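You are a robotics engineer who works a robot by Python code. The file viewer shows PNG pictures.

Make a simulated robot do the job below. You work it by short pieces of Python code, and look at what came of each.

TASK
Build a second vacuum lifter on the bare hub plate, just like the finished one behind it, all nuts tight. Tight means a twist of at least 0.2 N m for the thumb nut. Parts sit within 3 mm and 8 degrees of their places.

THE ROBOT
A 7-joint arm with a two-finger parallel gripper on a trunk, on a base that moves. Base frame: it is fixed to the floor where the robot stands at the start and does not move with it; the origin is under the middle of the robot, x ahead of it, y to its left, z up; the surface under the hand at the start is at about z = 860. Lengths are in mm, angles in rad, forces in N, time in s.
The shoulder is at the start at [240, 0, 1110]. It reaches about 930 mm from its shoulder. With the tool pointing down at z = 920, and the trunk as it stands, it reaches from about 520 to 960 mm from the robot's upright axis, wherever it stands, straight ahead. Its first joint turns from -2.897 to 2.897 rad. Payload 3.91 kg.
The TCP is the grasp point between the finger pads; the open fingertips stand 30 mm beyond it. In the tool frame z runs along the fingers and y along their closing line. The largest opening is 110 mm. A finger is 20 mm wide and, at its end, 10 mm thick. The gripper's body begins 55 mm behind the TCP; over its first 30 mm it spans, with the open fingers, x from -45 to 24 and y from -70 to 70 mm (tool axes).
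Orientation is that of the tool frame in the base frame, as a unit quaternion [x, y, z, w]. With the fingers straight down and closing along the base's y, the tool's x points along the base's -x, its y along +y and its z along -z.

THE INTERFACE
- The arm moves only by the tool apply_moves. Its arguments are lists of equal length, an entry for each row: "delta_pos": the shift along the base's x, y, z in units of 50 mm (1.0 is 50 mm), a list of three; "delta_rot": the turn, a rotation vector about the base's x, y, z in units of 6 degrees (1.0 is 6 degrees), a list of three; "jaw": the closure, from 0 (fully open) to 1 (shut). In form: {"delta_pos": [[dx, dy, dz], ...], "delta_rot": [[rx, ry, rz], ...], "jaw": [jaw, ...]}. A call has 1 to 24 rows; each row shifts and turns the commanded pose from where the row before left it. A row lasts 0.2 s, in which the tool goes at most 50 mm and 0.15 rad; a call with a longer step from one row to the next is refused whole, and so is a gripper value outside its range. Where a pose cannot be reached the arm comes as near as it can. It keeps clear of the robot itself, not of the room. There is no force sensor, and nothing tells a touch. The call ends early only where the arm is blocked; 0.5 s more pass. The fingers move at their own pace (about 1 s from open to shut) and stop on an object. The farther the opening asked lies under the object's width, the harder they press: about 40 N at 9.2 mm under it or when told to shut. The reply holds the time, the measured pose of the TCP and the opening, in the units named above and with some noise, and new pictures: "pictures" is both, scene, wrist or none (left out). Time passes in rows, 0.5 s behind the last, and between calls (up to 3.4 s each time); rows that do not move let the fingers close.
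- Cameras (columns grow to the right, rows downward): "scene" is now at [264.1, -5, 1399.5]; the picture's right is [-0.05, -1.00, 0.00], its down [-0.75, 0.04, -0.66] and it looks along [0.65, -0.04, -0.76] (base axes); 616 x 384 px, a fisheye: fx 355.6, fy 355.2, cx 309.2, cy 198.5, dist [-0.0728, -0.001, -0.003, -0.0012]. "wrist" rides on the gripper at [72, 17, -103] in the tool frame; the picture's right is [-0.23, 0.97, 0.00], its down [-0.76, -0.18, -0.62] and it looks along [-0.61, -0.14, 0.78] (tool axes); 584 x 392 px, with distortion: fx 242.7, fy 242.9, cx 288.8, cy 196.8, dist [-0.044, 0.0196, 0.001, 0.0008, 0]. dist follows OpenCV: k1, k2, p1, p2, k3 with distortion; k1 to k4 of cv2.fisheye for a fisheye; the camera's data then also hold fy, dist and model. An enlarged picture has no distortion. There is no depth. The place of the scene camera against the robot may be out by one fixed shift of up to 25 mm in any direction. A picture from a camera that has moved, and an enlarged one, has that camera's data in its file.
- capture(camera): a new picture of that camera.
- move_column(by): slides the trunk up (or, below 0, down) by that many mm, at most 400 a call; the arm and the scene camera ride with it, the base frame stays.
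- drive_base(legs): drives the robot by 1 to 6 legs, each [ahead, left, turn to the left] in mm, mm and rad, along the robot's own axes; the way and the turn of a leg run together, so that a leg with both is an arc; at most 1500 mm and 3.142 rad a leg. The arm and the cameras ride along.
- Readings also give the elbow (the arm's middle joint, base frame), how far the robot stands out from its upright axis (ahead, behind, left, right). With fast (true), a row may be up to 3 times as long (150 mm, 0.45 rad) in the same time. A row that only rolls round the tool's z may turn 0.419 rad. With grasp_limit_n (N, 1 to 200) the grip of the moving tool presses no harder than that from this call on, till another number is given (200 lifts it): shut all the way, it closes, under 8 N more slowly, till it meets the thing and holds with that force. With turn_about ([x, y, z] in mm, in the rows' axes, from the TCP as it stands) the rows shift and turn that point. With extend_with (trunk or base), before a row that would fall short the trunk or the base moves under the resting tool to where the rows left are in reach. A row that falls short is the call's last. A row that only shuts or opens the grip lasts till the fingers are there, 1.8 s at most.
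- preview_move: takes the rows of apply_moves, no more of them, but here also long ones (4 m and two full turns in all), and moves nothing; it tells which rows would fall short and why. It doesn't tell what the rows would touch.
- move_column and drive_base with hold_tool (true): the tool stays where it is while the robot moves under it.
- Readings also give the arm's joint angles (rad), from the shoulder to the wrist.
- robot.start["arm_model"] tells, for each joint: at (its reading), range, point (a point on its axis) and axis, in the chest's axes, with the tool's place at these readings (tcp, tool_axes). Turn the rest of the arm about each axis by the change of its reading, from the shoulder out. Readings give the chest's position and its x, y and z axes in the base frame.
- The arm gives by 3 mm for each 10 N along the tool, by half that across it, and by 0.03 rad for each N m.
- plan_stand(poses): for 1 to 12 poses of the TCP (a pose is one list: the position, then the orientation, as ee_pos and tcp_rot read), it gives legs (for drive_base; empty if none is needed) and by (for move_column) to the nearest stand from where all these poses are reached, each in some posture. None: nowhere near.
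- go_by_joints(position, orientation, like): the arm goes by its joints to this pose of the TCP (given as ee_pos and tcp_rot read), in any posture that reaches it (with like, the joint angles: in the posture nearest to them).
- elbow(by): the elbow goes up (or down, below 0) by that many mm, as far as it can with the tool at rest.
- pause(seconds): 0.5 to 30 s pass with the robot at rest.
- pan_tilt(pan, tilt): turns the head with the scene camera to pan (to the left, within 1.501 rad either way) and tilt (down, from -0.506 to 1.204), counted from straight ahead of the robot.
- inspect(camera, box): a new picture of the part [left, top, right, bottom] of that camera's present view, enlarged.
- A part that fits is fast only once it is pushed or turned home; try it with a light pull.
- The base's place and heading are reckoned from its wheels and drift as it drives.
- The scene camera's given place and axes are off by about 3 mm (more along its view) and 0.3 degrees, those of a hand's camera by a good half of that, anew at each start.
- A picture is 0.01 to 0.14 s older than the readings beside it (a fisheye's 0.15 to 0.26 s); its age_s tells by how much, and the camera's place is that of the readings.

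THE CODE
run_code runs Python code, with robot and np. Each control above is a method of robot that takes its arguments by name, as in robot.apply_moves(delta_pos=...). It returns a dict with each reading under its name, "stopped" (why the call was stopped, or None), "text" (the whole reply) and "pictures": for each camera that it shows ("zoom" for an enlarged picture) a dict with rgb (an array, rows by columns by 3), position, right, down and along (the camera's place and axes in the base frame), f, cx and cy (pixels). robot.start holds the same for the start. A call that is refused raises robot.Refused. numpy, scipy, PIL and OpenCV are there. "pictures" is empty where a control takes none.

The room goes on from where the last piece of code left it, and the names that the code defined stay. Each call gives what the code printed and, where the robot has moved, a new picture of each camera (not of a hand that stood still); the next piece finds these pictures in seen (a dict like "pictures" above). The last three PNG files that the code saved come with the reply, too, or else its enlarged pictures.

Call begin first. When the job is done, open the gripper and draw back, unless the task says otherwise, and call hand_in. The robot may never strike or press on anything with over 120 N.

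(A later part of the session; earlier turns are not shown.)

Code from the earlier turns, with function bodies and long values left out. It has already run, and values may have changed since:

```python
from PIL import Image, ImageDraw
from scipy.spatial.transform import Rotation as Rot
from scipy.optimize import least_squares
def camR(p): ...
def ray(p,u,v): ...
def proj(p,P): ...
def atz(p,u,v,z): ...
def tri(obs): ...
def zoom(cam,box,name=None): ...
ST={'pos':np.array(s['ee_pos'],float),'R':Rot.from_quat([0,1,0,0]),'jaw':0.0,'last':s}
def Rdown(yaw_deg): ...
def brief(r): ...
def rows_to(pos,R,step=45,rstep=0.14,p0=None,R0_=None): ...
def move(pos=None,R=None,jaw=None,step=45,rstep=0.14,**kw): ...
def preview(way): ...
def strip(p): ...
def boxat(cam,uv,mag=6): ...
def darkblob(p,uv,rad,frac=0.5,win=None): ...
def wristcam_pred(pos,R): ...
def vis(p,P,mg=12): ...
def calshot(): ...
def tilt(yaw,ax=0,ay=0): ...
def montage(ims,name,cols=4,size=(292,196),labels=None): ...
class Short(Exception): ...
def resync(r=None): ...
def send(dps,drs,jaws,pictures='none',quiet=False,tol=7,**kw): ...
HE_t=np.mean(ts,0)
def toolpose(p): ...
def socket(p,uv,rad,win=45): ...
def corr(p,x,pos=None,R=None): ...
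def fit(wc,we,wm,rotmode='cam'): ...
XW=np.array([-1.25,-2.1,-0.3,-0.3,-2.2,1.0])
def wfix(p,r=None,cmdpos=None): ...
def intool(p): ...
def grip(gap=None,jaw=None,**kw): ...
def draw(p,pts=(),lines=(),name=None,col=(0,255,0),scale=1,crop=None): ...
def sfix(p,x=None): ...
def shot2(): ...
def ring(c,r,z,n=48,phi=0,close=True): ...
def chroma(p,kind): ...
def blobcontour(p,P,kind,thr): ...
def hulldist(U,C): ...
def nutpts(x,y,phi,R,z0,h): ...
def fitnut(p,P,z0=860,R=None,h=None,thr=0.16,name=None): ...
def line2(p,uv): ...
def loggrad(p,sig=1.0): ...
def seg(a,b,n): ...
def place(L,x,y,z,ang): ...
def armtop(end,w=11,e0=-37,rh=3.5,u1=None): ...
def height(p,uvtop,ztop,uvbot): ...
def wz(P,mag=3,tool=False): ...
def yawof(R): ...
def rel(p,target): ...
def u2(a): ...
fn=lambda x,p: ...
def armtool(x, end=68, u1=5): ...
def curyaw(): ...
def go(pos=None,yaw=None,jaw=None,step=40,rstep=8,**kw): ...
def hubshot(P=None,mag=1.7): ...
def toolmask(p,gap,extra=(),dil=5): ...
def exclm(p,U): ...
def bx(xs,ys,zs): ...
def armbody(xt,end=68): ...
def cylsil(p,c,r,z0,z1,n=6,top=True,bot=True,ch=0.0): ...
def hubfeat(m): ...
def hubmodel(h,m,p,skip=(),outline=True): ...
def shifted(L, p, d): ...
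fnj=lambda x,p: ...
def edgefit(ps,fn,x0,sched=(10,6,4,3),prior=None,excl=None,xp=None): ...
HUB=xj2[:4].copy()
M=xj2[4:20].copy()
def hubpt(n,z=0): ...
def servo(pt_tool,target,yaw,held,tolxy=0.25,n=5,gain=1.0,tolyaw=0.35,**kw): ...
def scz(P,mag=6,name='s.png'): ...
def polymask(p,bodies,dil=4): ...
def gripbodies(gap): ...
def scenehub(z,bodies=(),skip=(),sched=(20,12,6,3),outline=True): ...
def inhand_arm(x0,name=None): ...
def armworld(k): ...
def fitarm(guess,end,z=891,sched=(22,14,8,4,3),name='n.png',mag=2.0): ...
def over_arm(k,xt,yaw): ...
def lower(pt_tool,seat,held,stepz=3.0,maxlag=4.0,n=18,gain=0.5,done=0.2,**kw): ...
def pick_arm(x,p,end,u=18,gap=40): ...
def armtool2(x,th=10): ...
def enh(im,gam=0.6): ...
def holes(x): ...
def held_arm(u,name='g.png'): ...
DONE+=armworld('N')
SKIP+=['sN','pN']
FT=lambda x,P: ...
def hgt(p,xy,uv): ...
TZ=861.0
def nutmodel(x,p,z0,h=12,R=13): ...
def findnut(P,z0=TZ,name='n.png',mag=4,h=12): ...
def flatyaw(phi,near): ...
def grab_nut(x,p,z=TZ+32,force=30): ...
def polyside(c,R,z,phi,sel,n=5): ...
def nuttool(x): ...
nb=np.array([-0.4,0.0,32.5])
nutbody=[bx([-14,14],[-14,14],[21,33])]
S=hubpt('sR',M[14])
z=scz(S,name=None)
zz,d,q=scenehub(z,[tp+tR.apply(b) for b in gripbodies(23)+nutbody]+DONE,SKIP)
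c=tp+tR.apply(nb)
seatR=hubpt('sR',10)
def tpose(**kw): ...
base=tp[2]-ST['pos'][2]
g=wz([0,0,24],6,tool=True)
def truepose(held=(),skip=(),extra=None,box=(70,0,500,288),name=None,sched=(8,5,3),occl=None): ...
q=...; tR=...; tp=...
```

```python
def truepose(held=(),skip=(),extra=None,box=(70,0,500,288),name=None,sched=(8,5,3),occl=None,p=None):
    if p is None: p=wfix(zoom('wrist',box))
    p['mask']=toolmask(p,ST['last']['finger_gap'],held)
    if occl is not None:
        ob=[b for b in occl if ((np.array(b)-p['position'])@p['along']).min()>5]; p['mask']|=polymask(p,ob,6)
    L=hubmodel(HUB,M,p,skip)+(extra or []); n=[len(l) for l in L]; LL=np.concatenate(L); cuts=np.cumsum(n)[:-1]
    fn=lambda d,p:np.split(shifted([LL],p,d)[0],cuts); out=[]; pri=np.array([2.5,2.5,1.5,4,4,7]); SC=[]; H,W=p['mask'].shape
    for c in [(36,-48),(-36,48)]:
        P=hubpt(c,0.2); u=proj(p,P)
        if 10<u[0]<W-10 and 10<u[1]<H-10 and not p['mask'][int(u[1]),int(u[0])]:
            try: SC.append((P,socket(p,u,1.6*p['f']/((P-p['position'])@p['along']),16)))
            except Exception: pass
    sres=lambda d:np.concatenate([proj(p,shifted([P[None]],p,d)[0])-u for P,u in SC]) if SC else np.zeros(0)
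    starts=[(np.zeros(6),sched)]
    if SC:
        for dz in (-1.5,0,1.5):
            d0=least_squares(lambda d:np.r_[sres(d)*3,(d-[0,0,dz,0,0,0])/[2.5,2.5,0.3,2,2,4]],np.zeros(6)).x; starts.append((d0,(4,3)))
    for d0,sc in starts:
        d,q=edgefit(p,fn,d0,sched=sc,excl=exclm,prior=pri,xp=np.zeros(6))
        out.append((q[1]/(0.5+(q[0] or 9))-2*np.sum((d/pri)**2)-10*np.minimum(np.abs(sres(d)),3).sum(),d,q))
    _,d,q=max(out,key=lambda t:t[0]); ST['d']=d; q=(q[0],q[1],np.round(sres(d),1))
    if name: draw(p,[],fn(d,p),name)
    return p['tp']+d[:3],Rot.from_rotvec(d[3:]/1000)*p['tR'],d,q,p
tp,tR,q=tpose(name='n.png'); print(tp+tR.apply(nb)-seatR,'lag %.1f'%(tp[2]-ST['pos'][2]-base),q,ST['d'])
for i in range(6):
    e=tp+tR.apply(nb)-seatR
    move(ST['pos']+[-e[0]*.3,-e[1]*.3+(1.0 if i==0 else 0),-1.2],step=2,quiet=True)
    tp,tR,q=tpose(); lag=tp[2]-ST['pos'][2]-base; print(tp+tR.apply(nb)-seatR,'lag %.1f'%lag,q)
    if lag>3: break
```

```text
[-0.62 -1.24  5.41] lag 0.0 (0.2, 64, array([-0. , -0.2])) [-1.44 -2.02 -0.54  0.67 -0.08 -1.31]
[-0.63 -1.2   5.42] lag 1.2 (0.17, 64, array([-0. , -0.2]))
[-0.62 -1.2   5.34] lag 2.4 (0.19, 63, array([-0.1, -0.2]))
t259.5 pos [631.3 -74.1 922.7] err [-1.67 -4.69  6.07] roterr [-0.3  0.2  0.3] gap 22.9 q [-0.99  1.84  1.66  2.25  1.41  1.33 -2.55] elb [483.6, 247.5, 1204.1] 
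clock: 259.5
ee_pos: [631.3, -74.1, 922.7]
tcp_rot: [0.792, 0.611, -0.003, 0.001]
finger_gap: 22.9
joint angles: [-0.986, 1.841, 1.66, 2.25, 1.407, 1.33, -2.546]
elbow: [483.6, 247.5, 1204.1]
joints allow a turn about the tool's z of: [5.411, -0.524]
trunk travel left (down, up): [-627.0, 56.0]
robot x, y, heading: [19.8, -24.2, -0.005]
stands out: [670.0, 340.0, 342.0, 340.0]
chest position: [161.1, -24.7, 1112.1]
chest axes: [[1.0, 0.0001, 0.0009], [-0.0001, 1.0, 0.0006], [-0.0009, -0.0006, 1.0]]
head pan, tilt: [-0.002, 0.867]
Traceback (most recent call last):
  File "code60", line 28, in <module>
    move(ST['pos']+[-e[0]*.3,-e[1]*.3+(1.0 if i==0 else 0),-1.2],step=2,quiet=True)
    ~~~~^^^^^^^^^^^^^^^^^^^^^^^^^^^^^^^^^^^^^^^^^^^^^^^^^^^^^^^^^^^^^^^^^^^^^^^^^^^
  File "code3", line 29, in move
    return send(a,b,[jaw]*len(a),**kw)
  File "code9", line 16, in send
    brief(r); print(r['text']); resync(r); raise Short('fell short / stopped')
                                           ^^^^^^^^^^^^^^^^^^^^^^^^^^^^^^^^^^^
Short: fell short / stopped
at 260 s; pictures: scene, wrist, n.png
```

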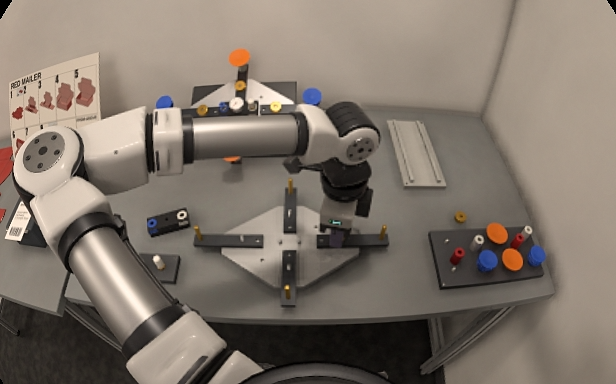

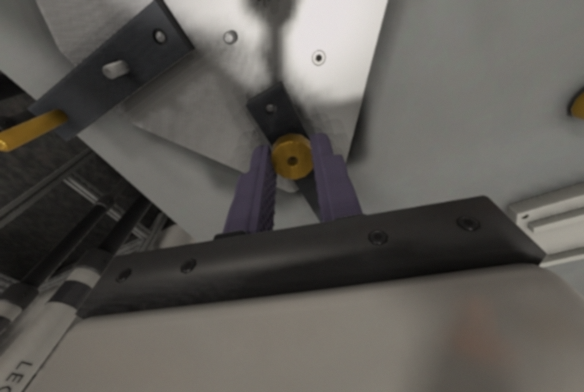

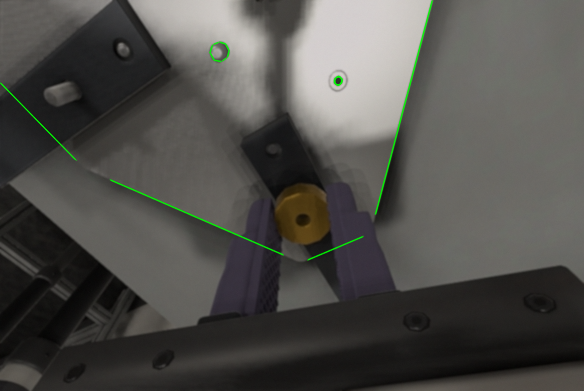

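```python
ST['pos']=np.array([631.3+1.67,-74.1+4.69,922.7-6.07]); ST['R']=Rdown(255); ST['yaw']=255
nb=np.array([0.9,0.28,32.5])
move([631.3,-73.6,920.2],step=2,tol=9)
tp,tR,q=tpose(); print(tp+tR.apply(nb)-seatR,q)
def turn(dyaw,dz=0,about=None,rate=12,jaw=None,**kw):
    """roll about a vertical axis through the tool point `about`"""
    n=int(np.ceil(abs(dyaw)/rate)); A=[];B=[]; R=ST['R']; a=np.zeros(3) if about is None else np.array([about[0],about[1],0.]); y0=curyaw()
    for i in range(n):
        R2=Rot.from_euler('z',dyaw/n,degrees=True)*R; d=R.apply(a)-R2.apply(a); d[2]=dz/n; A.append(list(d/50)); B.append([0,0,dyaw/n/6]); R=R2
    try: r=send(A,B,[ST['jaw'] if jaw is None else jaw]*n,**kw)
    finally: ST['yaw']=y0+dyaw
    return r
for i in range(3):
    turn(-60,dz=-0.3,about=nb,rate=8,tol=10)
    tp,tR,q=tpose(); print('yaw %.1f'%curyaw(),tp+tR.apply(nb)-seatR,q)
g=wz([0,0,24],6,tool=True); Image.fromarray(enh(g['rgb'],0.8)).save('g.png')
```

```text
t260.3 pos [631.3 -74.2 922.7] err [-0.  -0.6  2.5] roterr [-0.  -0.   0.3] gap 22.9 q [-0.98  1.84  1.66  2.25  1.41  1.33 -2.56] elb [485.7, 245.5, 1205.3] 
[-0.01  0.04  5.33] (0.15, 63, array([-0.,  0.]))
t262.3 pos [630.9 -73.8 922.6] err [ 0.04 -1.03  2.7 ] roterr [-0.   -0.    0.29] gap 22.9 q [-0.99  1.79  1.62  2.25  1.44  1.39 -1.51] elb [484.3, 250.1, 1185.3] 
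yaw 195.0 [ 0.01 -0.04  4.98] (0.18, 109, array([-0.1, -0.1, -0. ,  0. ]))
t264.2 pos [631.4 -74.1 921.9] err [ 0.04 -2.13  2.3 ] roterr [-0.15 -0.06 -0.18] gap 22.9 q [-0.99  1.74  1.6   2.25  1.46  1.44 -0.46] elb [483.2, 256.0, 1169.9] 
yaw 135.0 [-0.21  0.21  4.61] (0.14, 54, array([-0.3,  0.3]))
t266.1 pos [629.6 -74.2 920.5] err [-2.71 -2.19  1.2 ] roterr [-0.05  0.25  0.14] gap 22.9 q [-0.99  1.68  1.59  2.25  1.49  1.49  0.58] elb [484.7, 256.1, 1152.7] 
yaw 75.0 [0.57 2.21 5.14] (0.38, 24, array([], dtype=float64))
at 266 s; pictures: scene, wrist, g.png
```

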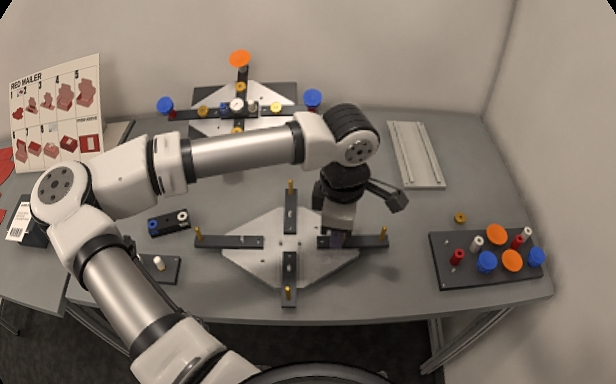

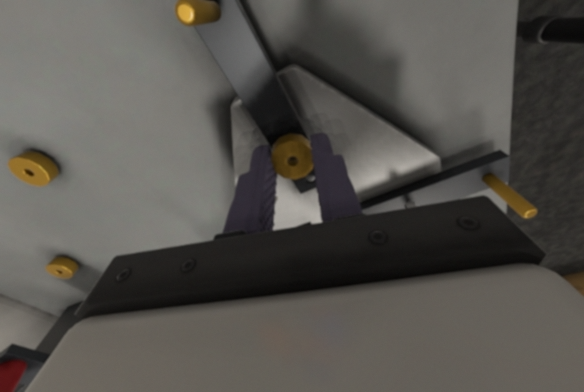

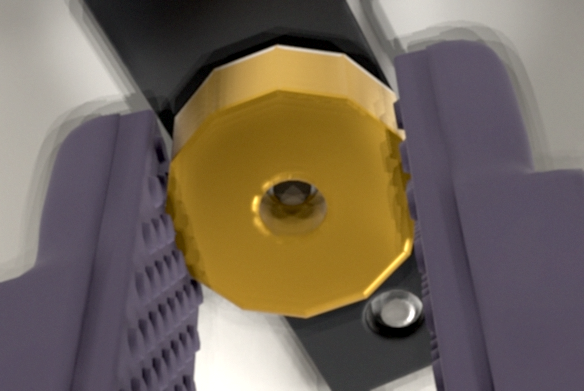

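```python
def nutphase(prev=None,name=None):
    g=wz([0,0,24],6,tool=True); out=[]
    C=blobcontour(g,[0,0,22],'brass',0.16); c=atz(g,*((C.max(0)+C.min(0))/2),26.5)
    for ph in (-12,-6,0,6,12):
        fn=lambda x,p:nuttool([x[0],x[1],22,x[2],x[3],x[4],3.44,0])[:10]
        xx,q=edgefit(g,fn,[c[0],0.1,ph,13.26,9.2],sched=(8,4,3),prior=[2,1,10,0.1,0.3]); out.append(((q[0] or 9)/max(q[1],1)**2,xx,q))
    _,xx,q=min(out,key=lambda t:t[0])
    if name: draw(g,[],fn(xx,g),name)
    return round((xx[2]+15)%30-15,1),np.round(xx[:2],1),q[:2]
def yawlag():
    r=ST['last']; return round(float((Rot.from_quat(r['tcp_rot'])*ST['R'].inv()).as_rotvec(degrees=True)[2]),2)
print(nutphase())
turn(-90,dz=-0.5,about=nb,tol=10); print(nutphase())
def regrip(stud,zc,y0=255,force=30):
    grip(37,quiet=True,tol=10)
    S=hubpt(stud); go([ST['pos'][0],ST['pos'][1],ST['pos'][2]+1],y0,rstep=8,quiet=True)
    for i in range(3):
        tp,tR,q=tpose(); e=np.array([S[0],S[1],S[2]+10+zc+32.3])-tp
        if np.linalg.norm(e[:2])<0.5 and abs(e[2])<0.6: break
        move(ST['pos']+np.clip(e,-3,3)*0.85,step=3,quiet=True)
    print(' regrip err',e,q)
    r=grip(jaw=1,grasp_limit_n=force,quiet=True); print(' gap',r['finger_gap'])
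regrip('sR',3.83)
print(nutphase())
turn(-270,dz=-1.5,tol=10); print(nutphase(name='g.png'))
```

```text
(np.float64(-8.5), array([-0.3,  0.1]), (0.22, 49))
t268.1 pos [631.  -75.1 921. ] err [-1.6  -1.79  2.2 ] roterr [0.37 0.18 0.18] gap 22.9 q [-0.98  1.65  1.57  2.25  1.51  1.53  2.14] elb [490.4, 253.8, 1139.6] 
(np.float64(-8.6), array([-0.2,  0.1]), (0.14, 49))
 regrip err [-0.43  0.17  0.08] (0.12, 62, array([ 0.1, -0.2]))
 gap 23.3
(np.float64(-8.4), array([-2.4, -0.1]), (0.27, 48))
t283.1 pos [629.8 -74.6 919.4] err [-2.46 -2.4   1.67] roterr [0.24 0.08 0.18] gap 23.3 q [-0.99  1.65  1.57  2.25  1.51  1.53  2.14] elb [490.0, 258.4, 1135.9] 
(np.float64(-8.1), array([-2.3, -0.1]), (0.12, 47))
at 283 s; pictures: scene, wrist, g.png
```

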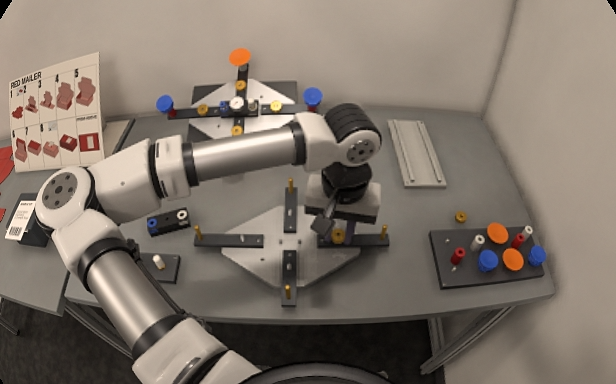

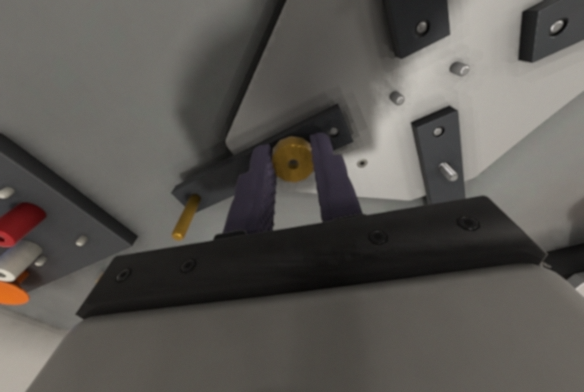

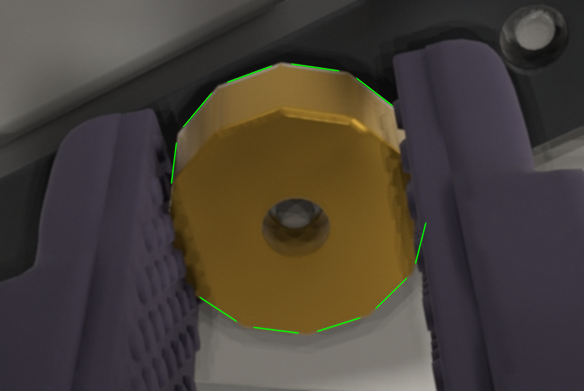

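```python
def stroke(steps,pitch=2.0,stop=3.0):
    ph0=nutphase(); tot=0; print(' start',ph0)
    for dy in steps:
        turn(-dy,dz=-pitch*dy/360,tol=10,quiet=True,rate=8); ph=nutphase(); sl=(ph[0]-ph0[0]+15)%30-15; tot+=dy
        print('  yaw %.0f slip %.1f'%(curyaw(),sl),ph[1],ph[2],'lag',yawlag(),'z',ST['last']['ee_pos'][2],'gap',ST['last']['finger_gap'])
        if abs(sl)>stop or abs(yawlag())>1.2: return True,tot
    return False,tot
regrip('sR',2.33+0.8)
print(stroke([50,50,50,40,40,40]))
```

```text
regrip err [ 0.21 -0.31 -0.03] (0.14, 62, array([-0.1, -0. ]))
 gap 23.3
 start (np.float64(-7.5), array([-1.9, -0. ]), (0.28, 47))
  yaw 205 slip -0.4 [-1.9 -0. ] (0.13, 47) lag 0.07 z 919.8 gap 23.3
  yaw 155 slip -0.5 [-1.9 -0. ] (0.17, 47) lag -0.07 z 919.2 gap 23.3
  yaw 105 slip -0.2 [-1.6  0. ] (0.13, 48) lag -0.05 z 919.0 gap 23.3
  yaw 65 slip -0.4 [-1.9 -0. ] (0.25, 47) lag -0.16 z 918.5 gap 23.3
  yaw 25 slip -0.3 [-1.9 -0. ] (0.17, 47) lag -0.18 z 918.4 gap 23.3
  yaw -15 slip -0.4 [-1.8 -0. ] (0.16, 47) lag 0.18 z 920.1 gap 23.3
(False, 270)
at 302 s; pictures: scene, wrist, 612_zoom.png, 615_zoom.png, 618_zoom.png
```

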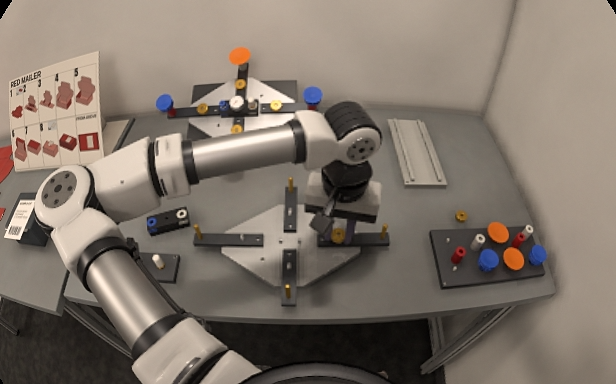

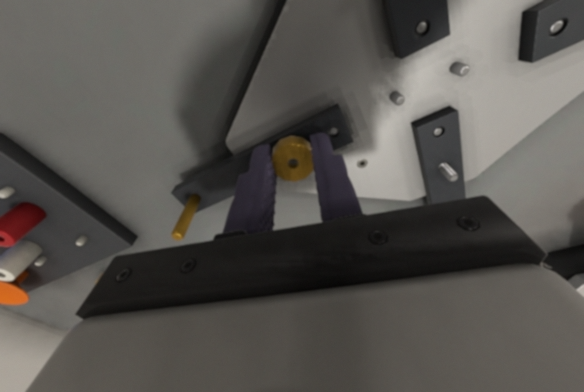

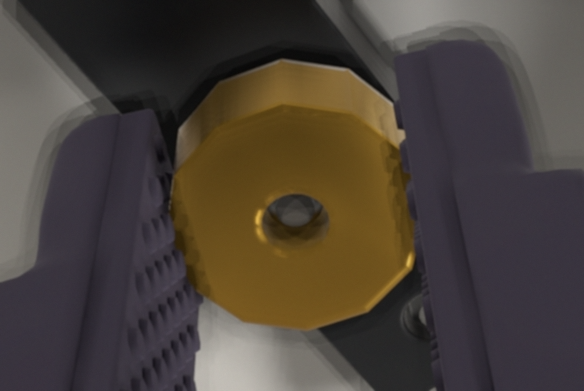

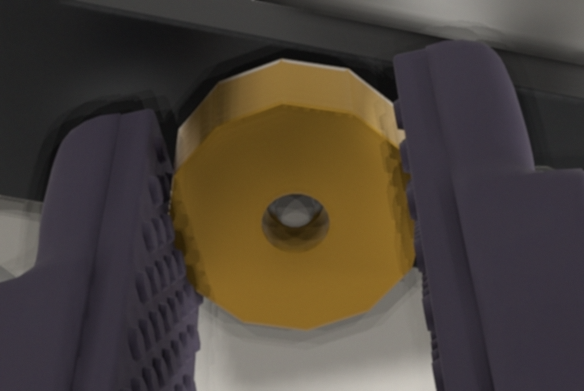

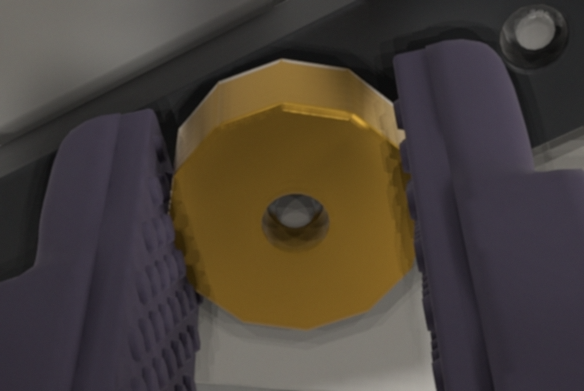

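```python
regrip('sR',1.9)
print(stroke([40,40,40,40,40,35,35]))
g=wz([0,0,24],6,tool=True); Image.fromarray(enh(g['rgb'],0.8)).save('g.png')
```

```text
regrip err [-0.06 -0.46 -0.1 ] (0.15, 63, array([-0. , -0.1]))
 gap 23.2
 start (np.float64(-7.4), array([-2.9, -0.1]), (0.28, 47))
  yaw 215 slip -0.6 [-2.8 -0.1] (0.18, 48) lag -0.09 z 917.1 gap 23.2
  yaw 175 slip -0.2 [-2.9 -0.1] (0.18, 48) lag -0.16 z 918.7 gap 23.2
  yaw 135 slip -0.3 [-2.9 -0.1] (0.18, 48) lag -0.18 z 916.8 gap 23.2
  yaw 95 slip -0.2 [-2.6 -0.1] (0.26, 48) lag -0.22 z 917.6 gap 23.2
  yaw 55 slip -0.2 [-2.8 -0.1] (0.26, 48) lag -0.23 z 917.6 gap 23.2
  yaw 20 slip -0.2 [-2.8 -0.1] (0.23, 48) lag -0.19 z 917.5 gap 23.2
  yaw -15 slip -0.2 [-2.8 -0.1] (0.2, 48) lag -0.06 z 917.8 gap 23.2
(False, 270)
at 322 s; pictures: scene, wrist, g.png
```

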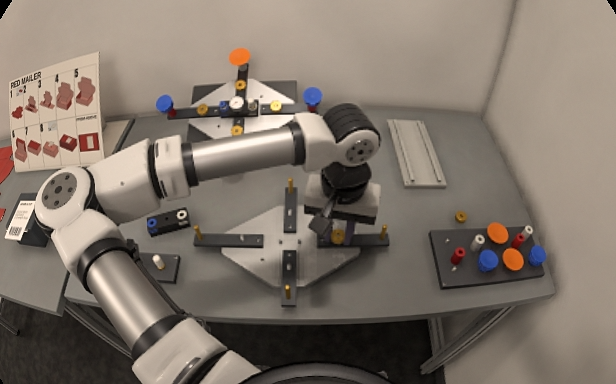

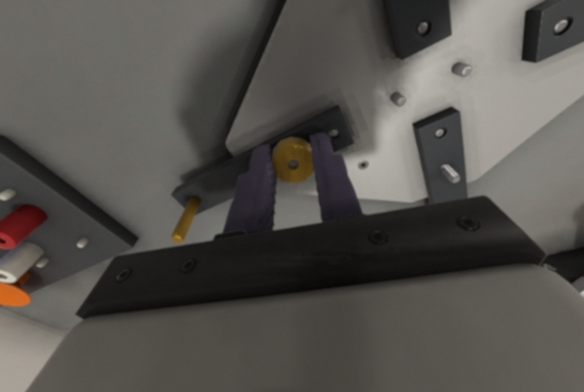

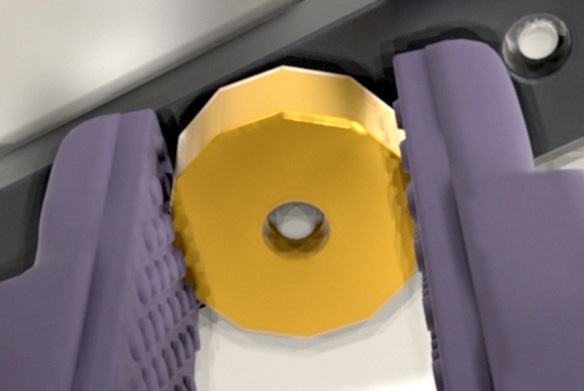

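```python
def nutheight(stud,tp,tR,name=None):
    """upper silhouette height of the nut above the arm, from its place in the tool frame"""
    ph,c,q=nutphase(name=name); S=hubpt(stud,10); cam=HE_t+XW[:3]
    a=tR.inv().apply(S-tp); ax=tR.inv().apply([0,0,1.])
    o=least_squares(lambda h:(cam+(a+ax*h[0]-cam)*(22-cam[2])/((a+ax*h[0])[2]-cam[2]))[:2]-c,[12.])
    return round(o.x[0],2)
def regrip(stud,zc,y0=255,force=30):
    grip(37,quiet=True,tol=10)
    S=hubpt(stud); go([ST['pos'][0],ST['pos'][1],ST['pos'][2]+1],y0,rstep=8,quiet=True)
    for i in range(3):
        tp,tR,q=tpose(); e=np.array([S[0],S[1],S[2]+10+zc+32.3])-tp
        if (np.linalg.norm(e[:2])<0.5 and abs(e[2])<0.6) or i==2: break
        move(ST['pos']+np.clip(e,-3,3)*0.85,step=3,quiet=True)
    h=nutheight(stud,tp,tR)
    r=grip(jaw=1,grasp_limit_n=force,quiet=True); print(' regrip err',e,q[:2],'nut top',h,'gap',r['finger_gap']); return h
for k_ in range(2):
    regrip('sR',1.9-0.7*k_)
    t=stroke([50,50,50,40,40,40],pitch=1.0); print(t)
    if t[0]: break
g=wz([0,0,24],6,tool=True); Image.fromarray(enh(g['rgb'],0.8)).save('g.png')
```

```text
regrip err [-0.46  0.02 -0.02] (0.22, 62) nut top 15.09 gap 23.3
 start (np.float64(-7.5), array([-1.1,  0. ]), (0.21, 48))
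  yaw 205 slip -0.3 [-1.  0.] (0.15, 49) lag 0.18 z 920.0 gap 23.3
  yaw 155 slip -0.1 [-1.1  0. ] (0.13, 48) lag 0.04 z 919.9 gap 23.3
  yaw 105 slip 0.0 [-0.8  0.1] (0.13, 47) lag -0.05 z 919.7 gap 23.3
  yaw 65 slip -0.1 [-1.1  0.1] (0.2, 48) lag 0.09 z 918.2 gap 23.3
  yaw 25 slip 0.0 [-1.  0.] (0.17, 48) lag 0.07 z 918.1 gap 23.3
  yaw -15 slip -0.2 [-1.  0.] (0.13, 48) lag 0.07 z 918.0 gap 23.3
(False, 270)
 regrip err [-0.23  0.12 -0.28] (0.14, 62) nut top 14.19 gap 23.4
 start (np.float64(-7.3), array([-1.6, -0. ]), (0.26, 47))
  yaw 205 slip -0.3 [-1.6 -0. ] (0.18, 48) lag -0.04 z 916.4 gap 23.4
  yaw 155 slip -0.3 [-1.6 -0. ] (0.15, 47) lag 0.04 z 916.3 gap 23.4
  yaw 105 slip -0.7 [-1.4  0. ] (0.12, 48) lag 0.37 z 916.2 gap 23.4
  yaw 65 slip -1.9 [-1.5 -0. ] (0.19, 47) lag 0.5 z 916.1 gap 23.5
  yaw 25 slip -7.9 [-0.4 -0.1] (0.25, 50) lag 0.65 z 916.1 gap 24.2
(True, 230)
at 360 s; pictures: scene, wrist, g.png
```

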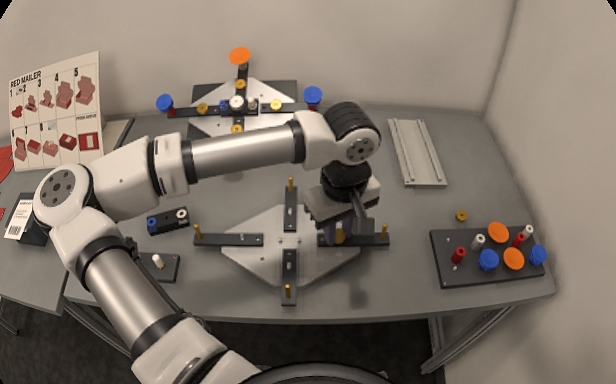

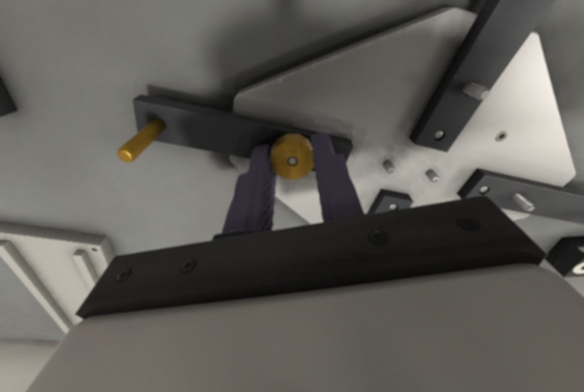

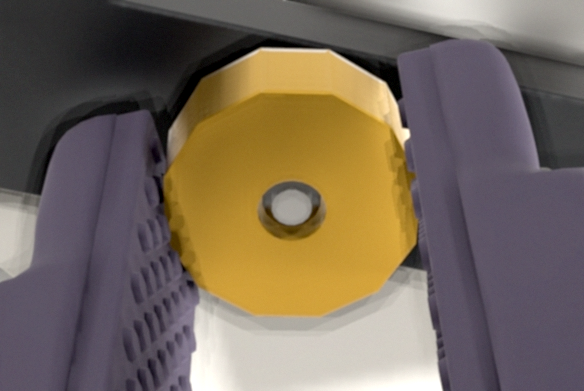

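```python
def fine(n,dy=6):
    ph0=nutphase()[0]; out=[]
    for i in range(n):
        turn(-dy,tol=10,quiet=True,rate=3); ph=nutphase(); sl=(ph[0]-ph0+15)%30-15; ph0=ph[0]
        w=robot.capture(camera='wrist')['pictures']['wrist']; lagc=(toolpose(w)[1]*ST['R'].inv()).as_rotvec(degrees=True)[2]
        print('  yaw %.0f phase %.1f nut turned %.1f'%(curyaw(),ph[0],dy+sl),'lag',yawlag(),'%.2f'%lagc,'gap',ST['last']['finger_gap'],ph[1]); out.append(dy+sl)
    return out
fine(6)
grip(37); print('lag after opening',yawlag())
```

```text
yaw 19 phase 9.3 nut turned 0.4 lag 0.58 0.51 gap 24.7 [-0.2 -0. ]
  yaw 13 phase 3.7 nut turned 0.4 lag 0.44 0.36 gap 24.7 [-0.4 -0. ]
  yaw 7 phase -1.9 nut turned 0.4 lag 0.57 0.53 gap 24.7 [-1.1 -0.1]
  yaw 1 phase -8.0 nut turned -0.1 lag 0.03 0.07 gap 24.3 [-1.1 -0.1]
  yaw -5 phase -14.2 nut turned -0.2 lag 0.19 0.25 gap 24.2 [-0.3 -0. ]
  yaw -11 phase 9.8 nut turned 0.0 lag 0.22 0.30 gap 23.4 [-0.2  0. ]
t366.5 pos [631.9 -73.7 917.7] err [-0.46 -1.41  0.46] roterr [-0.1   0.12  0.22] gap 37.7 q [-0.99  1.65  1.56  2.25  1.5   1.52  2.08] elb [485.1, 257.8, 1135.2] 
lag after opening 0.22
at 367 s; pictures: scene, wrist, 729_zoom.png, 733_zoom.png, 737_zoom.png
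```

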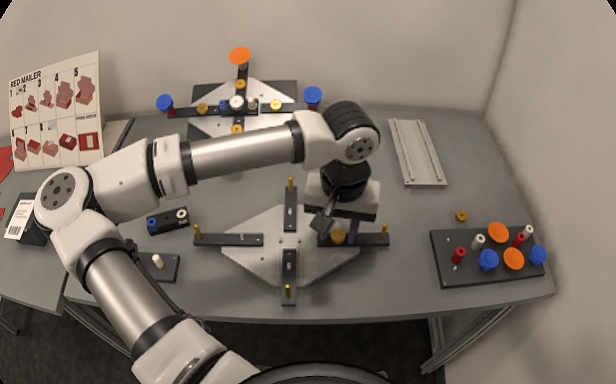

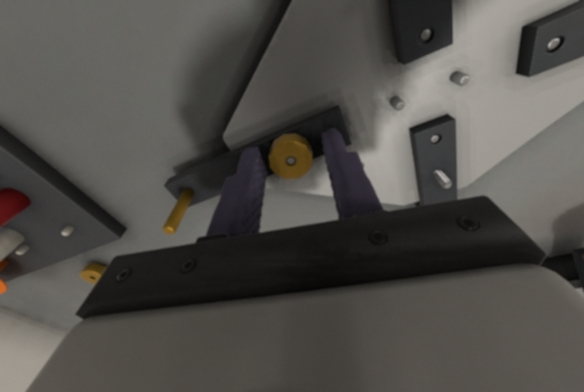

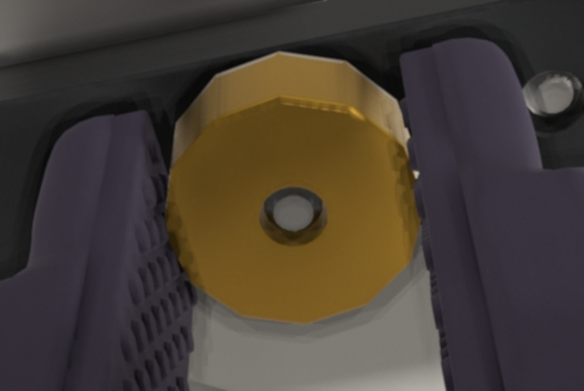

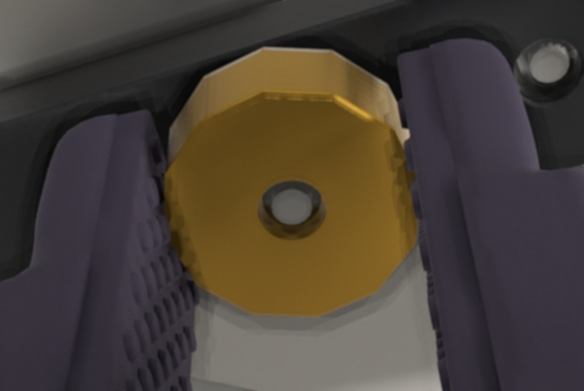

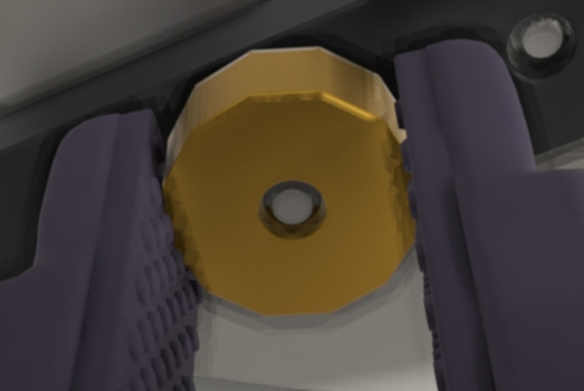

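```python
def finaltwist(stud,y0=255):
    regrip(stud,0.6,y0=y0+12,force=3); grip(37,quiet=True)
    L0=[]
    for i in range(3):
        turn(-4,quiet=True,rate=3); L0.append(yawlag())
    print(' free lag',L0)
    grip(jaw=1,grasp_limit_n=200,quiet=True)
    return fine(10,6)
finaltwist('sR',230)
grip(37); print('lag after opening',yawlag())
move(ST['pos']+[0,0,25],step=10); move(ST['pos']+[0,0,45],step=25)
z=scz(hubpt('sR'))
```

```text
regrip err [ 0.23 -0.11  0.04] (0.15, 68) nut top 13.88 gap 25.3
 free lag [0.31, 0.1, 0.31]
  yaw 224 phase 4.9 nut turned 0.1 lag 0.41 0.26 gap 24.1 [-2.  -0.1]
  yaw 218 phase -1.2 nut turned -0.1 lag -0.08 -0.01 gap 23.7 [-1.9 -0.1]
  yaw 212 phase -6.4 nut turned 0.8 lag 0.63 0.72 gap 23.1 [-1.8 -0.1]
  yaw 206 phase -9.2 nut turned 3.2 lag 1.18 1.09 gap 23.1 [-1.6 -0.1]
  yaw 200 phase -9.5 nut turned 5.7 lag 1.2 1.20 gap 23.1 [-1.6 -0.1]
  yaw 194 phase -9.9 nut turned 5.6 lag 1.29 1.10 gap 23.3 [-1.6 -0.1]
  yaw 188 phase -10.2 nut turned 5.7 lag 1.4 1.36 gap 23.3 [-1.6 -0.1]
  yaw 182 phase -10.3 nut turned 5.9 lag 1.21 1.26 gap 23.3 [-1.7 -0.1]
  yaw 176 phase -10.6 nut turned 5.7 lag 1.59 1.55 gap 23.3 [-1.8 -0.1]
  yaw 170 phase -14.8 nut turned 1.8 lag 1.17 1.17 gap 23.9 [-2.6 -0.1]
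t388.2 pos [632.6 -74.3 915.7] err [ 1.12 -1.65 -1.59] roterr [0.01 0.11 0.13] gap 36.8 q [-0.99  1.76  1.63  2.25  1.46  1.41 -1.08] elb [487.2, 251.0, 1172.8] 
lag after opening 0.13
t389.3 pos [630.8 -73.7 940.9] err [-0.68 -1.05 -1.39] roterr [0.01 0.11 0.02] gap 36.8 q [-1.    1.79  1.57  2.25  1.4   1.44 -1.06] elb [480.1, 251.9, 1188.6] 
t390.1 pos [630.1 -73.2 985.8] err [-1.38 -0.55 -1.49] roterr [-0.   -0.    0.13] gap 36.8 q [-1.02  1.84  1.46  2.23  1.29  1.49 -1.04] elb [473.7, 252.8, 1208.0]
at 390 s; pictures: scene, wrist, s.png
```

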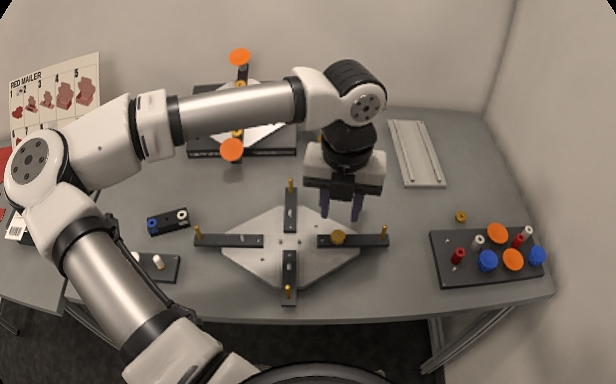

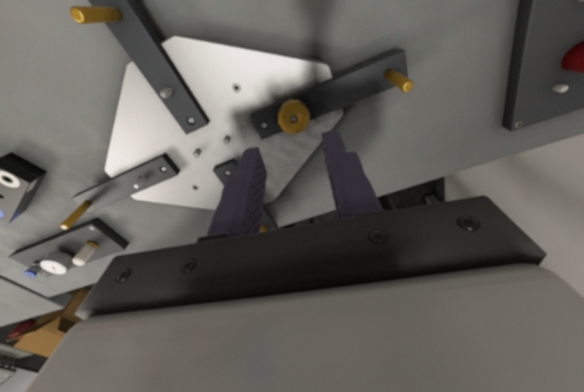

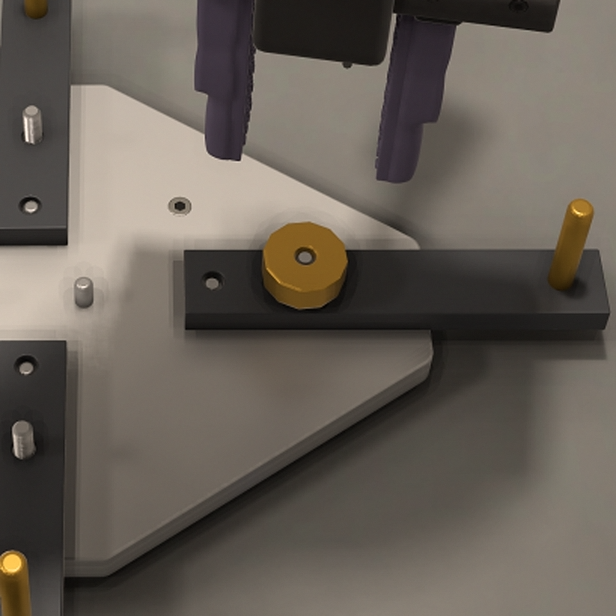

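```python
def nutworld(st): 
    c=hubpt(st,10); return [np.r_[ring(c,13.5,c[2],12),ring(c,13.5,c[2]+14,12)]]
DONE+=nutworld('sR')
def findnut(P,name='n.png',mag=4):
    p=wz([P[0],P[1],TZ+9],mag); x,q=fitnut(p,[P[0],P[1],TZ+9],z0=TZ+4,R=13.1,h=9.4,name=name); print('nut',x,q,'tp',p['tp']); return x,p
def fetch_nut(P,yaw):
    go([P[0],P[1],985],yaw,jaw=1-44/110)
    x,p=findnut(P,None); go(rel(p,[x[0],x[1],915]),step=20)
    x,p=findnut(x)
    go(rel(p,[x[0],x[1],TZ+32.3]),jaw=1-38/110,step=8)
    r=grip(jaw=1,grasp_limit_n=30); assert 22<r['finger_gap']<27
    move(ST['pos']+[0,0,12],step=6,quiet=True); move(ST['pos']+[0,0,75],step=25)
def held_nut():
    ph,c,q=nutphase(name='g.png'); cam=HE_t+XW[:3]; zt=19.3
    a=cam+(np.array([c[0],c[1],22])-cam)*(zt-cam[2])/(22-cam[2]); print('held nut',ph,c,q,a); return np.array([a[0],a[1],32.5])
fetch_nut([818.7,-144.8],90)
go([720,-30,985],150); nb=held_nut()
S=hubpt('sF',M[14])
preview([([S[0],S[1],920],Rdown(150)),([S[0],S[1],920],Rdown(255)),([S[0],S[1],920],Rdown(120)),([S[0],S[1],920],Rdown(-15))])
go([S[0],S[1],975],255); go([S[0],S[1],S[2]+32.5+6],step=12)
tp,tR,p=servo(nb,S+[0,0,1.8],None,nutbody,occl=DONE,skip=SKIP,name='s.png',gain=0.75)
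```

```text
t392.8 pos [ 818.2 -148.9  982.2] err [-0.5 -4.1 -2.8] roterr [-0.41  0.41  0.32] gap 44.2 q [-0.54  1.72  1.53  1.49  1.42  1.62  0.61] elb [585.3, 126.3, 1166.3] 
nut [ 817.63 -144.4     1.18   13.1     9.4 ] 0.98 tp [ 818.56 -147.19  982.83]
t393.9 pos [ 817.4 -144.7  916.9] err [-0.37 -2.7  -0.27] roterr [-0.41  0.24  0.49] gap 44.2 q [-0.55  1.64  1.61  1.52  1.49  1.53  0.59] elb [587.7, 132.6, 1133.2] 
nut [ 817.57 -144.09    0.61   13.1     9.4 ] 1.71 tp [ 817.98 -143.78  916.86]
t395.1 pos [ 817.2 -145.   891.7] err [-0.16 -2.68 -1.91] roterr [-0.41  0.24  0.49] gap 37.8 q [-0.55  1.61  1.64  1.52  1.52  1.5   0.59] elb [586.6, 133.9, 1121.9] 
t396.4 pos [ 817.2 -145.   891.8] err [-0.16 -2.68 -1.81] roterr [-0.41  0.24  0.49] gap 23.5 q [-0.55  1.61  1.64  1.52  1.52  1.5   0.59] elb [587.5, 133.5, 1122.9] 
t398.2 pos [ 814.9 -145.5  978.9] err [-2.46 -3.18 -1.71] roterr [-0.41  0.24  0.49] gap 23.5 q [-0.55  1.72  1.54  1.51  1.42  1.6   0.59] elb [582.9, 132.0, 1166.4] 
t400.2 pos [719.  -31.1 983.2] err [-1.  -1.1 -1.8] roterr [-0.31 -0.27  0.34] gap 23.5 q [-0.98  1.78  1.51  1.95  1.35  1.54 -0.46] elb [488.8, 249.8, 1186.9] 
held nut 5.0 [-2.2 -0.2] (0.37, 49) [-0.62  0.12 19.3 ]
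every row is in reach
t403.4 pos [686.9   7.8 974.5] err [-1.83 -2.78 -0.5 ] roterr [ 0.32 -0.04  0.3 ] gap 23.5 q [-1.12  1.92  1.6   2.06  1.28  1.39 -2.22] elb [443.0, 265.8, 1234.6] 
t404.6 pos [687.9   7.4 931.1] err [-0.83 -3.18 -2.59] roterr [ 0.32 -0.04  0.14] gap 23.5 q [-1.09  1.87  1.69  2.07  1.37  1.33 -2.24] elb [451.3, 266.7, 1212.9] 
 e [ 0.4   4.59 -1.83] yaw 0.00 tilt [0.16 0.23] d [-0.29 -1.95 -0.52 -1.33 -1.77  0.07] (0.18, 88, array([ 0.3,  0. ,  0.2, -0. ]))
 e [ 0.38  1.37 -0.56] yaw 0.00 tilt [0.18 0.24] d [-0.74 -2.12 -1.09 -1.   -1.98  0.45] (0.18, 93, array([0.1, 0.1, 0.3, 0. ]))
 e [ 0.    0.51 -0.58] yaw 0.00 tilt [0.23 0.21] d [-0.61 -2.26 -0.77 -0.58 -2.09 -0.2 ] (0.23, 92, array([ 0.2, -0.2,  0.4,  0.2]))
 e [-0.81  0.2  -0.16] yaw 0.00 tilt [0.16 0.28] d [-0.08 -1.9  -0.85 -0.21 -1.55 -0.24] (0.2, 90, array([0.2, 0.1, 0.2, 0. ]))
 e [ 0.34 -0.54  0.13] yaw 0.00 tilt [0.21 0.27] d [-0.36 -1.08 -0.45  0.05 -1.89  0.8 ] (0.23, 92, array([ 0.1, -0.1,  0.2, -0.1]))
at 407 s; pictures: scene, wrist, n.png, g.png, s.png
```

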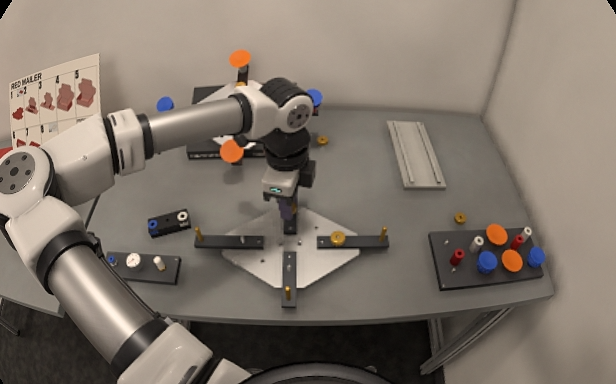

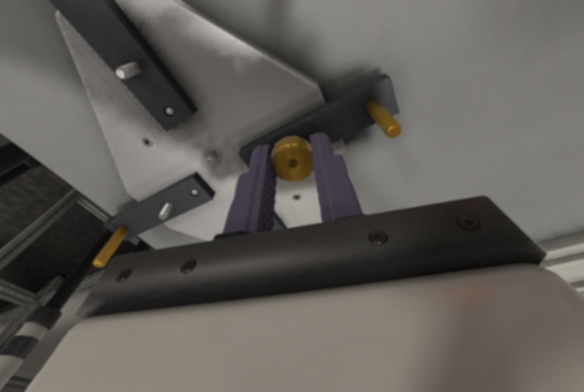

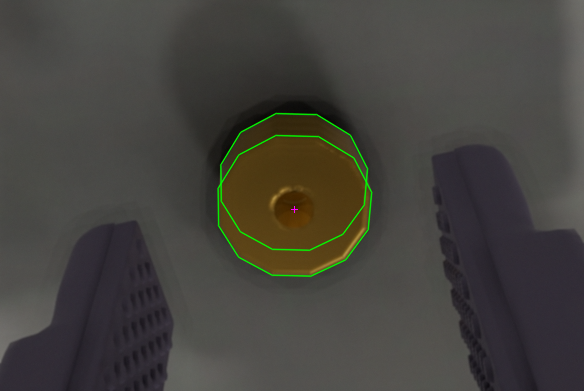

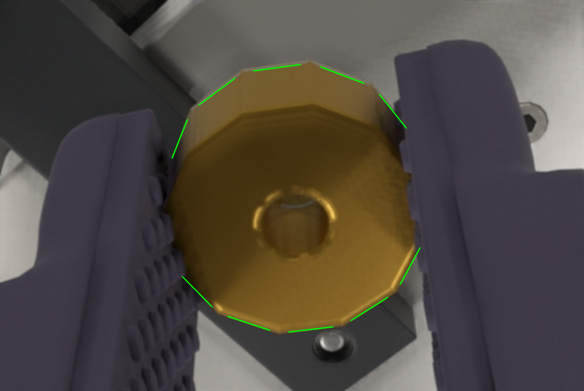

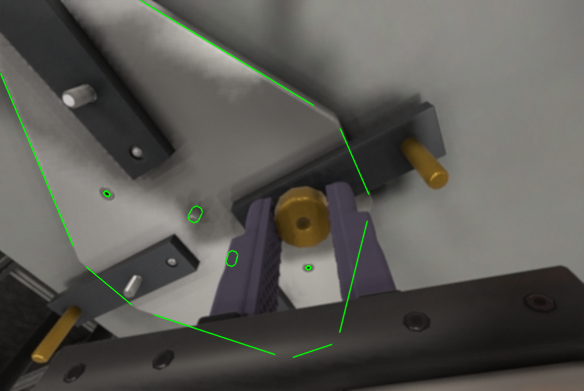

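```python
ST['pos']=ST['pos']+np.array([-0.8,-2.3,-1.2])
nb=np.array([0.2,0.2,30.8]); nutbody=[bx([-14,14],[-14,14],[17,33])]
def start_nut(stud,nb):
    S=hubpt(stud,M[14]); seat=hubpt(stud,10)
    tp,tR,p=servo(nb,S+[0,0,1.8],None,nutbody,occl=DONE,skip=SKIP,gain=0.6,tolxy=0.35)
    base=tp[2]-ST['pos'][2]
    for i in range(12):
        e=tp+tR.apply(nb)-seat; k_=0.35 if e[2]>10 else 0.0
        move(ST['pos']+[-e[0]*k_,-e[1]*k_,-1.5],step=2,quiet=True,tol=10)
        tp,tR,q=tpose(); lag=tp[2]-ST['pos'][2]-base; e=tp+tR.apply(nb)-seat; print(e,'lag %.1f'%lag,q[:2])
        if lag>2.8: break
    return e,lag
e,lag=start_nut('sF',nb)
if e[2]<8:
    turn(-135,dz=-0.45,about=nb,rate=8,tol=10); print(nutphase())
    turn(-135,dz=-0.45,about=nb,rate=8,tol=10); print(nutphase(name='g.png'))
    tp,tR,q=tpose(); print(tp+tR.apply(nb)-hubpt('sF',10),q)
```

```text
e [ 0.04 -1.3  -1.58] yaw 0.00 tilt [0.21 0.28] d [-0.05 -0.29 -0.02  0.25 -1.83  0.78] (0.24, 92, array([ 0.1, -0.1,  0.2, -0.1]))
 e [ 0.14 -0.94 -0.69] yaw 0.00 tilt [0.18 0.27] d [ 0.5  -0.77 -0.04 -0.15 -1.84 -0.49] (0.26, 89, array([ 0.2, -0.1,  0.3,  0.1]))
 e [ 0.04 -0.01 -0.42] yaw 0.00 tilt [0.2  0.28] d [-0.1  -0.99 -0.39 -0.36 -1.91 -0.04] (0.25, 91, array([ 0.1, -0. ,  0.1,  0.3]))
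[-0.02 -0.34 12.7 ] lag 0.2 (0.27, 88)
[ 0.04 -0.03 10.5 ] lag -0.5 (0.18, 89)
[-0.05  0.21  8.99] lag -0.5 (0.18, 88)
[-0.08 -0.02  8.05] lag 0.1 (0.26, 89)
[ 0.03 -0.05  5.89] lag -0.6 (0.24, 88)
[ 0.05 -0.02  5.87] lag 0.9 (0.22, 88)
[ 0.03 -0.05  5.85] lag 2.4 (0.24, 87)
[ 0.02 -0.06  5.77] lag 3.8 (0.22, 87)
t415.7 pos [688.1  10.1 919.5] err [-0.24 -2.39  3.16] roterr [-0.31 -0.08  0.41] gap 23.4 q [-1.11  1.74  1.64  2.07  1.45  1.43  0.1 ] elb [448.1, 281.0, 1169.6] 
(np.float64(5.7), array([-1.7, -0. ]), (0.22, 49))
t419.4 pos [687.5  11.6 918.8] err [-0.91 -0.37  2.91] roterr [-0.2   0.26  0.3 ] gap 23.4 q [-1.11  1.67  1.59  2.06  1.49  1.51  2.45] elb [448.5, 280.8, 1146.2] 
(np.float64(6.5), array([-2.1, -0.1]), (0.26, 49))
[-0.08  0.05  4.73] (0.2, 81, array([0.1, 0.1]))
at 419 s; pictures: scene, wrist, g.png
```

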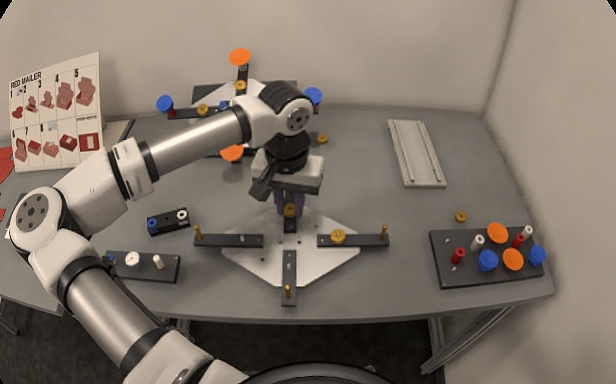

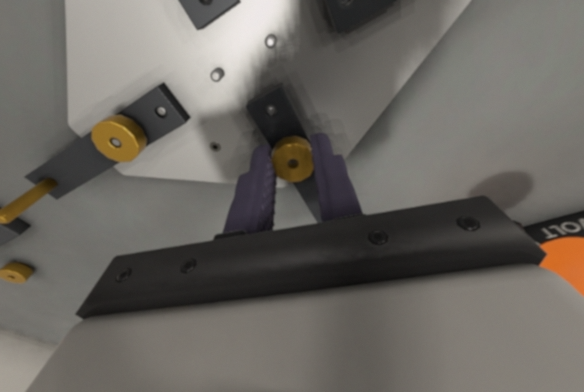

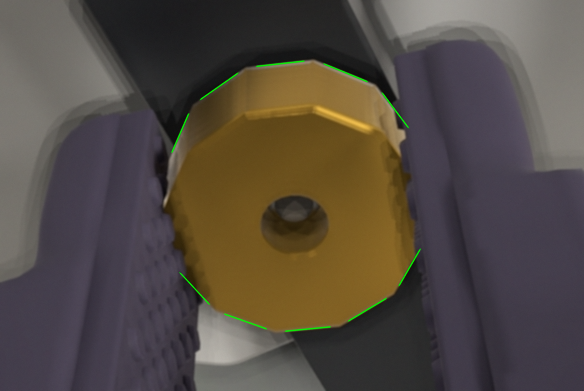

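```python
def regrip(stud,zc,y0=255,force=200):
    grip(37,quiet=True,tol=10)
    S=hubpt(stud); go([ST['pos'][0],ST['pos'][1],ST['pos'][2]+1.2],y0,rstep=8,quiet=True)
    for i in range(3):
        tp,tR,d,q,p=truepose(nutbody,occl=DONE,skip=SKIP); good=len(q[2])>0 and q[1]>45
        if not good: tp,tR=p['tp'],p['tR']
        e=np.array([S[0],S[1],S[2]+10+zc+32.3])-tp
        if not good:
            ph,c,_=nutphase(); e[:2]=tR.apply([c[0]+1.9,c[1],0])[:2]
        if (np.linalg.norm(e[:2])<0.6 and abs(e[2])<0.7) or i==2: break
        move(ST['pos']+np.clip(e,-3,3)*0.75,step=3,quiet=True)
    h=nutheight(stud,tp,tR) if good else None
    r=grip(jaw=1,grasp_limit_n=force,quiet=True); print(' regrip err',e,q[:2],good,'nut top',h,'gap',r['finger_gap']); return h
def lag2():
    w=robot.capture(camera='wrist')['pictures']['wrist']; return (yawlag()+(toolpose(w)[1]*ST['R'].inv()).as_rotvec(degrees=True)[2])/2
def rundown(stud,zc,y0=255,nmax=7):
    for k_ in range(nmax):
        regrip(stud,max(zc,0)+0.5,y0); ph0=nutphase()[0]; lags=[]; tot=0
        steps=[50,50,50,40,40,40] if zc>1.9 else [20]*13+[10]
        for dy in steps:
            turn(-dy,dz=-1.25*dy/360 if zc>0.3 else 0,tol=10,quiet=True,rate=8 if dy>20 else 5); zc-=1.25*dy/360; tot+=dy; L=lag2(); lags.append(L)
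            if L>1.0 or (zc<1.0 and L>0.6 and abs((nutphase()[0]-ph0+15)%30-15)>6):
                print('  lags',np.round(lags,2),'stop at',tot,'zc %.2f'%zc,'slip',nutphase()[0]-ph0); return True
        print('  lags',np.round(lags,2),'zc %.2f'%zc,'slip %.1f'%(nutphase()[0]-ph0))
    return False
move(ST['pos']+[0,0,2.5],step=3,quiet=True)
ok=rundown('sF',4.5)
g=wz([0,0,24],6,tool=True); Image.fromarray(enh(g['rgb'],0.8)).save('g.png')
```

```text
regrip err [-0.27  0.01 -0.04] (0.26, 90) True nut top 17.66 gap 23.2
  lags [0.29 0.04 0.21 0.1  0.5  0.17] zc 3.56 slip 1.1
 regrip err [-0.48 -0.28 -0.66] (0.17, 88) True nut top 16.91 gap 23.3
  lags [0.21 0.21 0.32 0.29 0.19 0.16] zc 2.63 slip 0.3
 regrip err [-0.2  -0.06 -0.53] (0.18, 90) True nut top 16.36 gap 22.8
  lags [ 0.15  0.29  0.18  0.07 -0.02  0.23] zc 1.69 slip 0.1
 regrip err [-0.08 -0.08 -0.29] (0.17, 89) True nut top 15.34 gap 23.1
  lags [0.27 0.55 0.46 0.09 0.32 0.3  0.38 0.26 0.64 0.37 0.11 0.41 0.29 0.56] zc 0.75 slip -0.1
 regrip err [-0.1   0.14 -0.66] (0.15, 90) True nut top 14.63 gap 23.1
  lags [0.4  0.19 0.33 0.22 0.41 0.62 0.61 0.7  0.89 0.83 0.93 1.01] stop at 240 zc -0.08 slip -3.2
at 526 s; pictures: scene, wrist, g.png
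```

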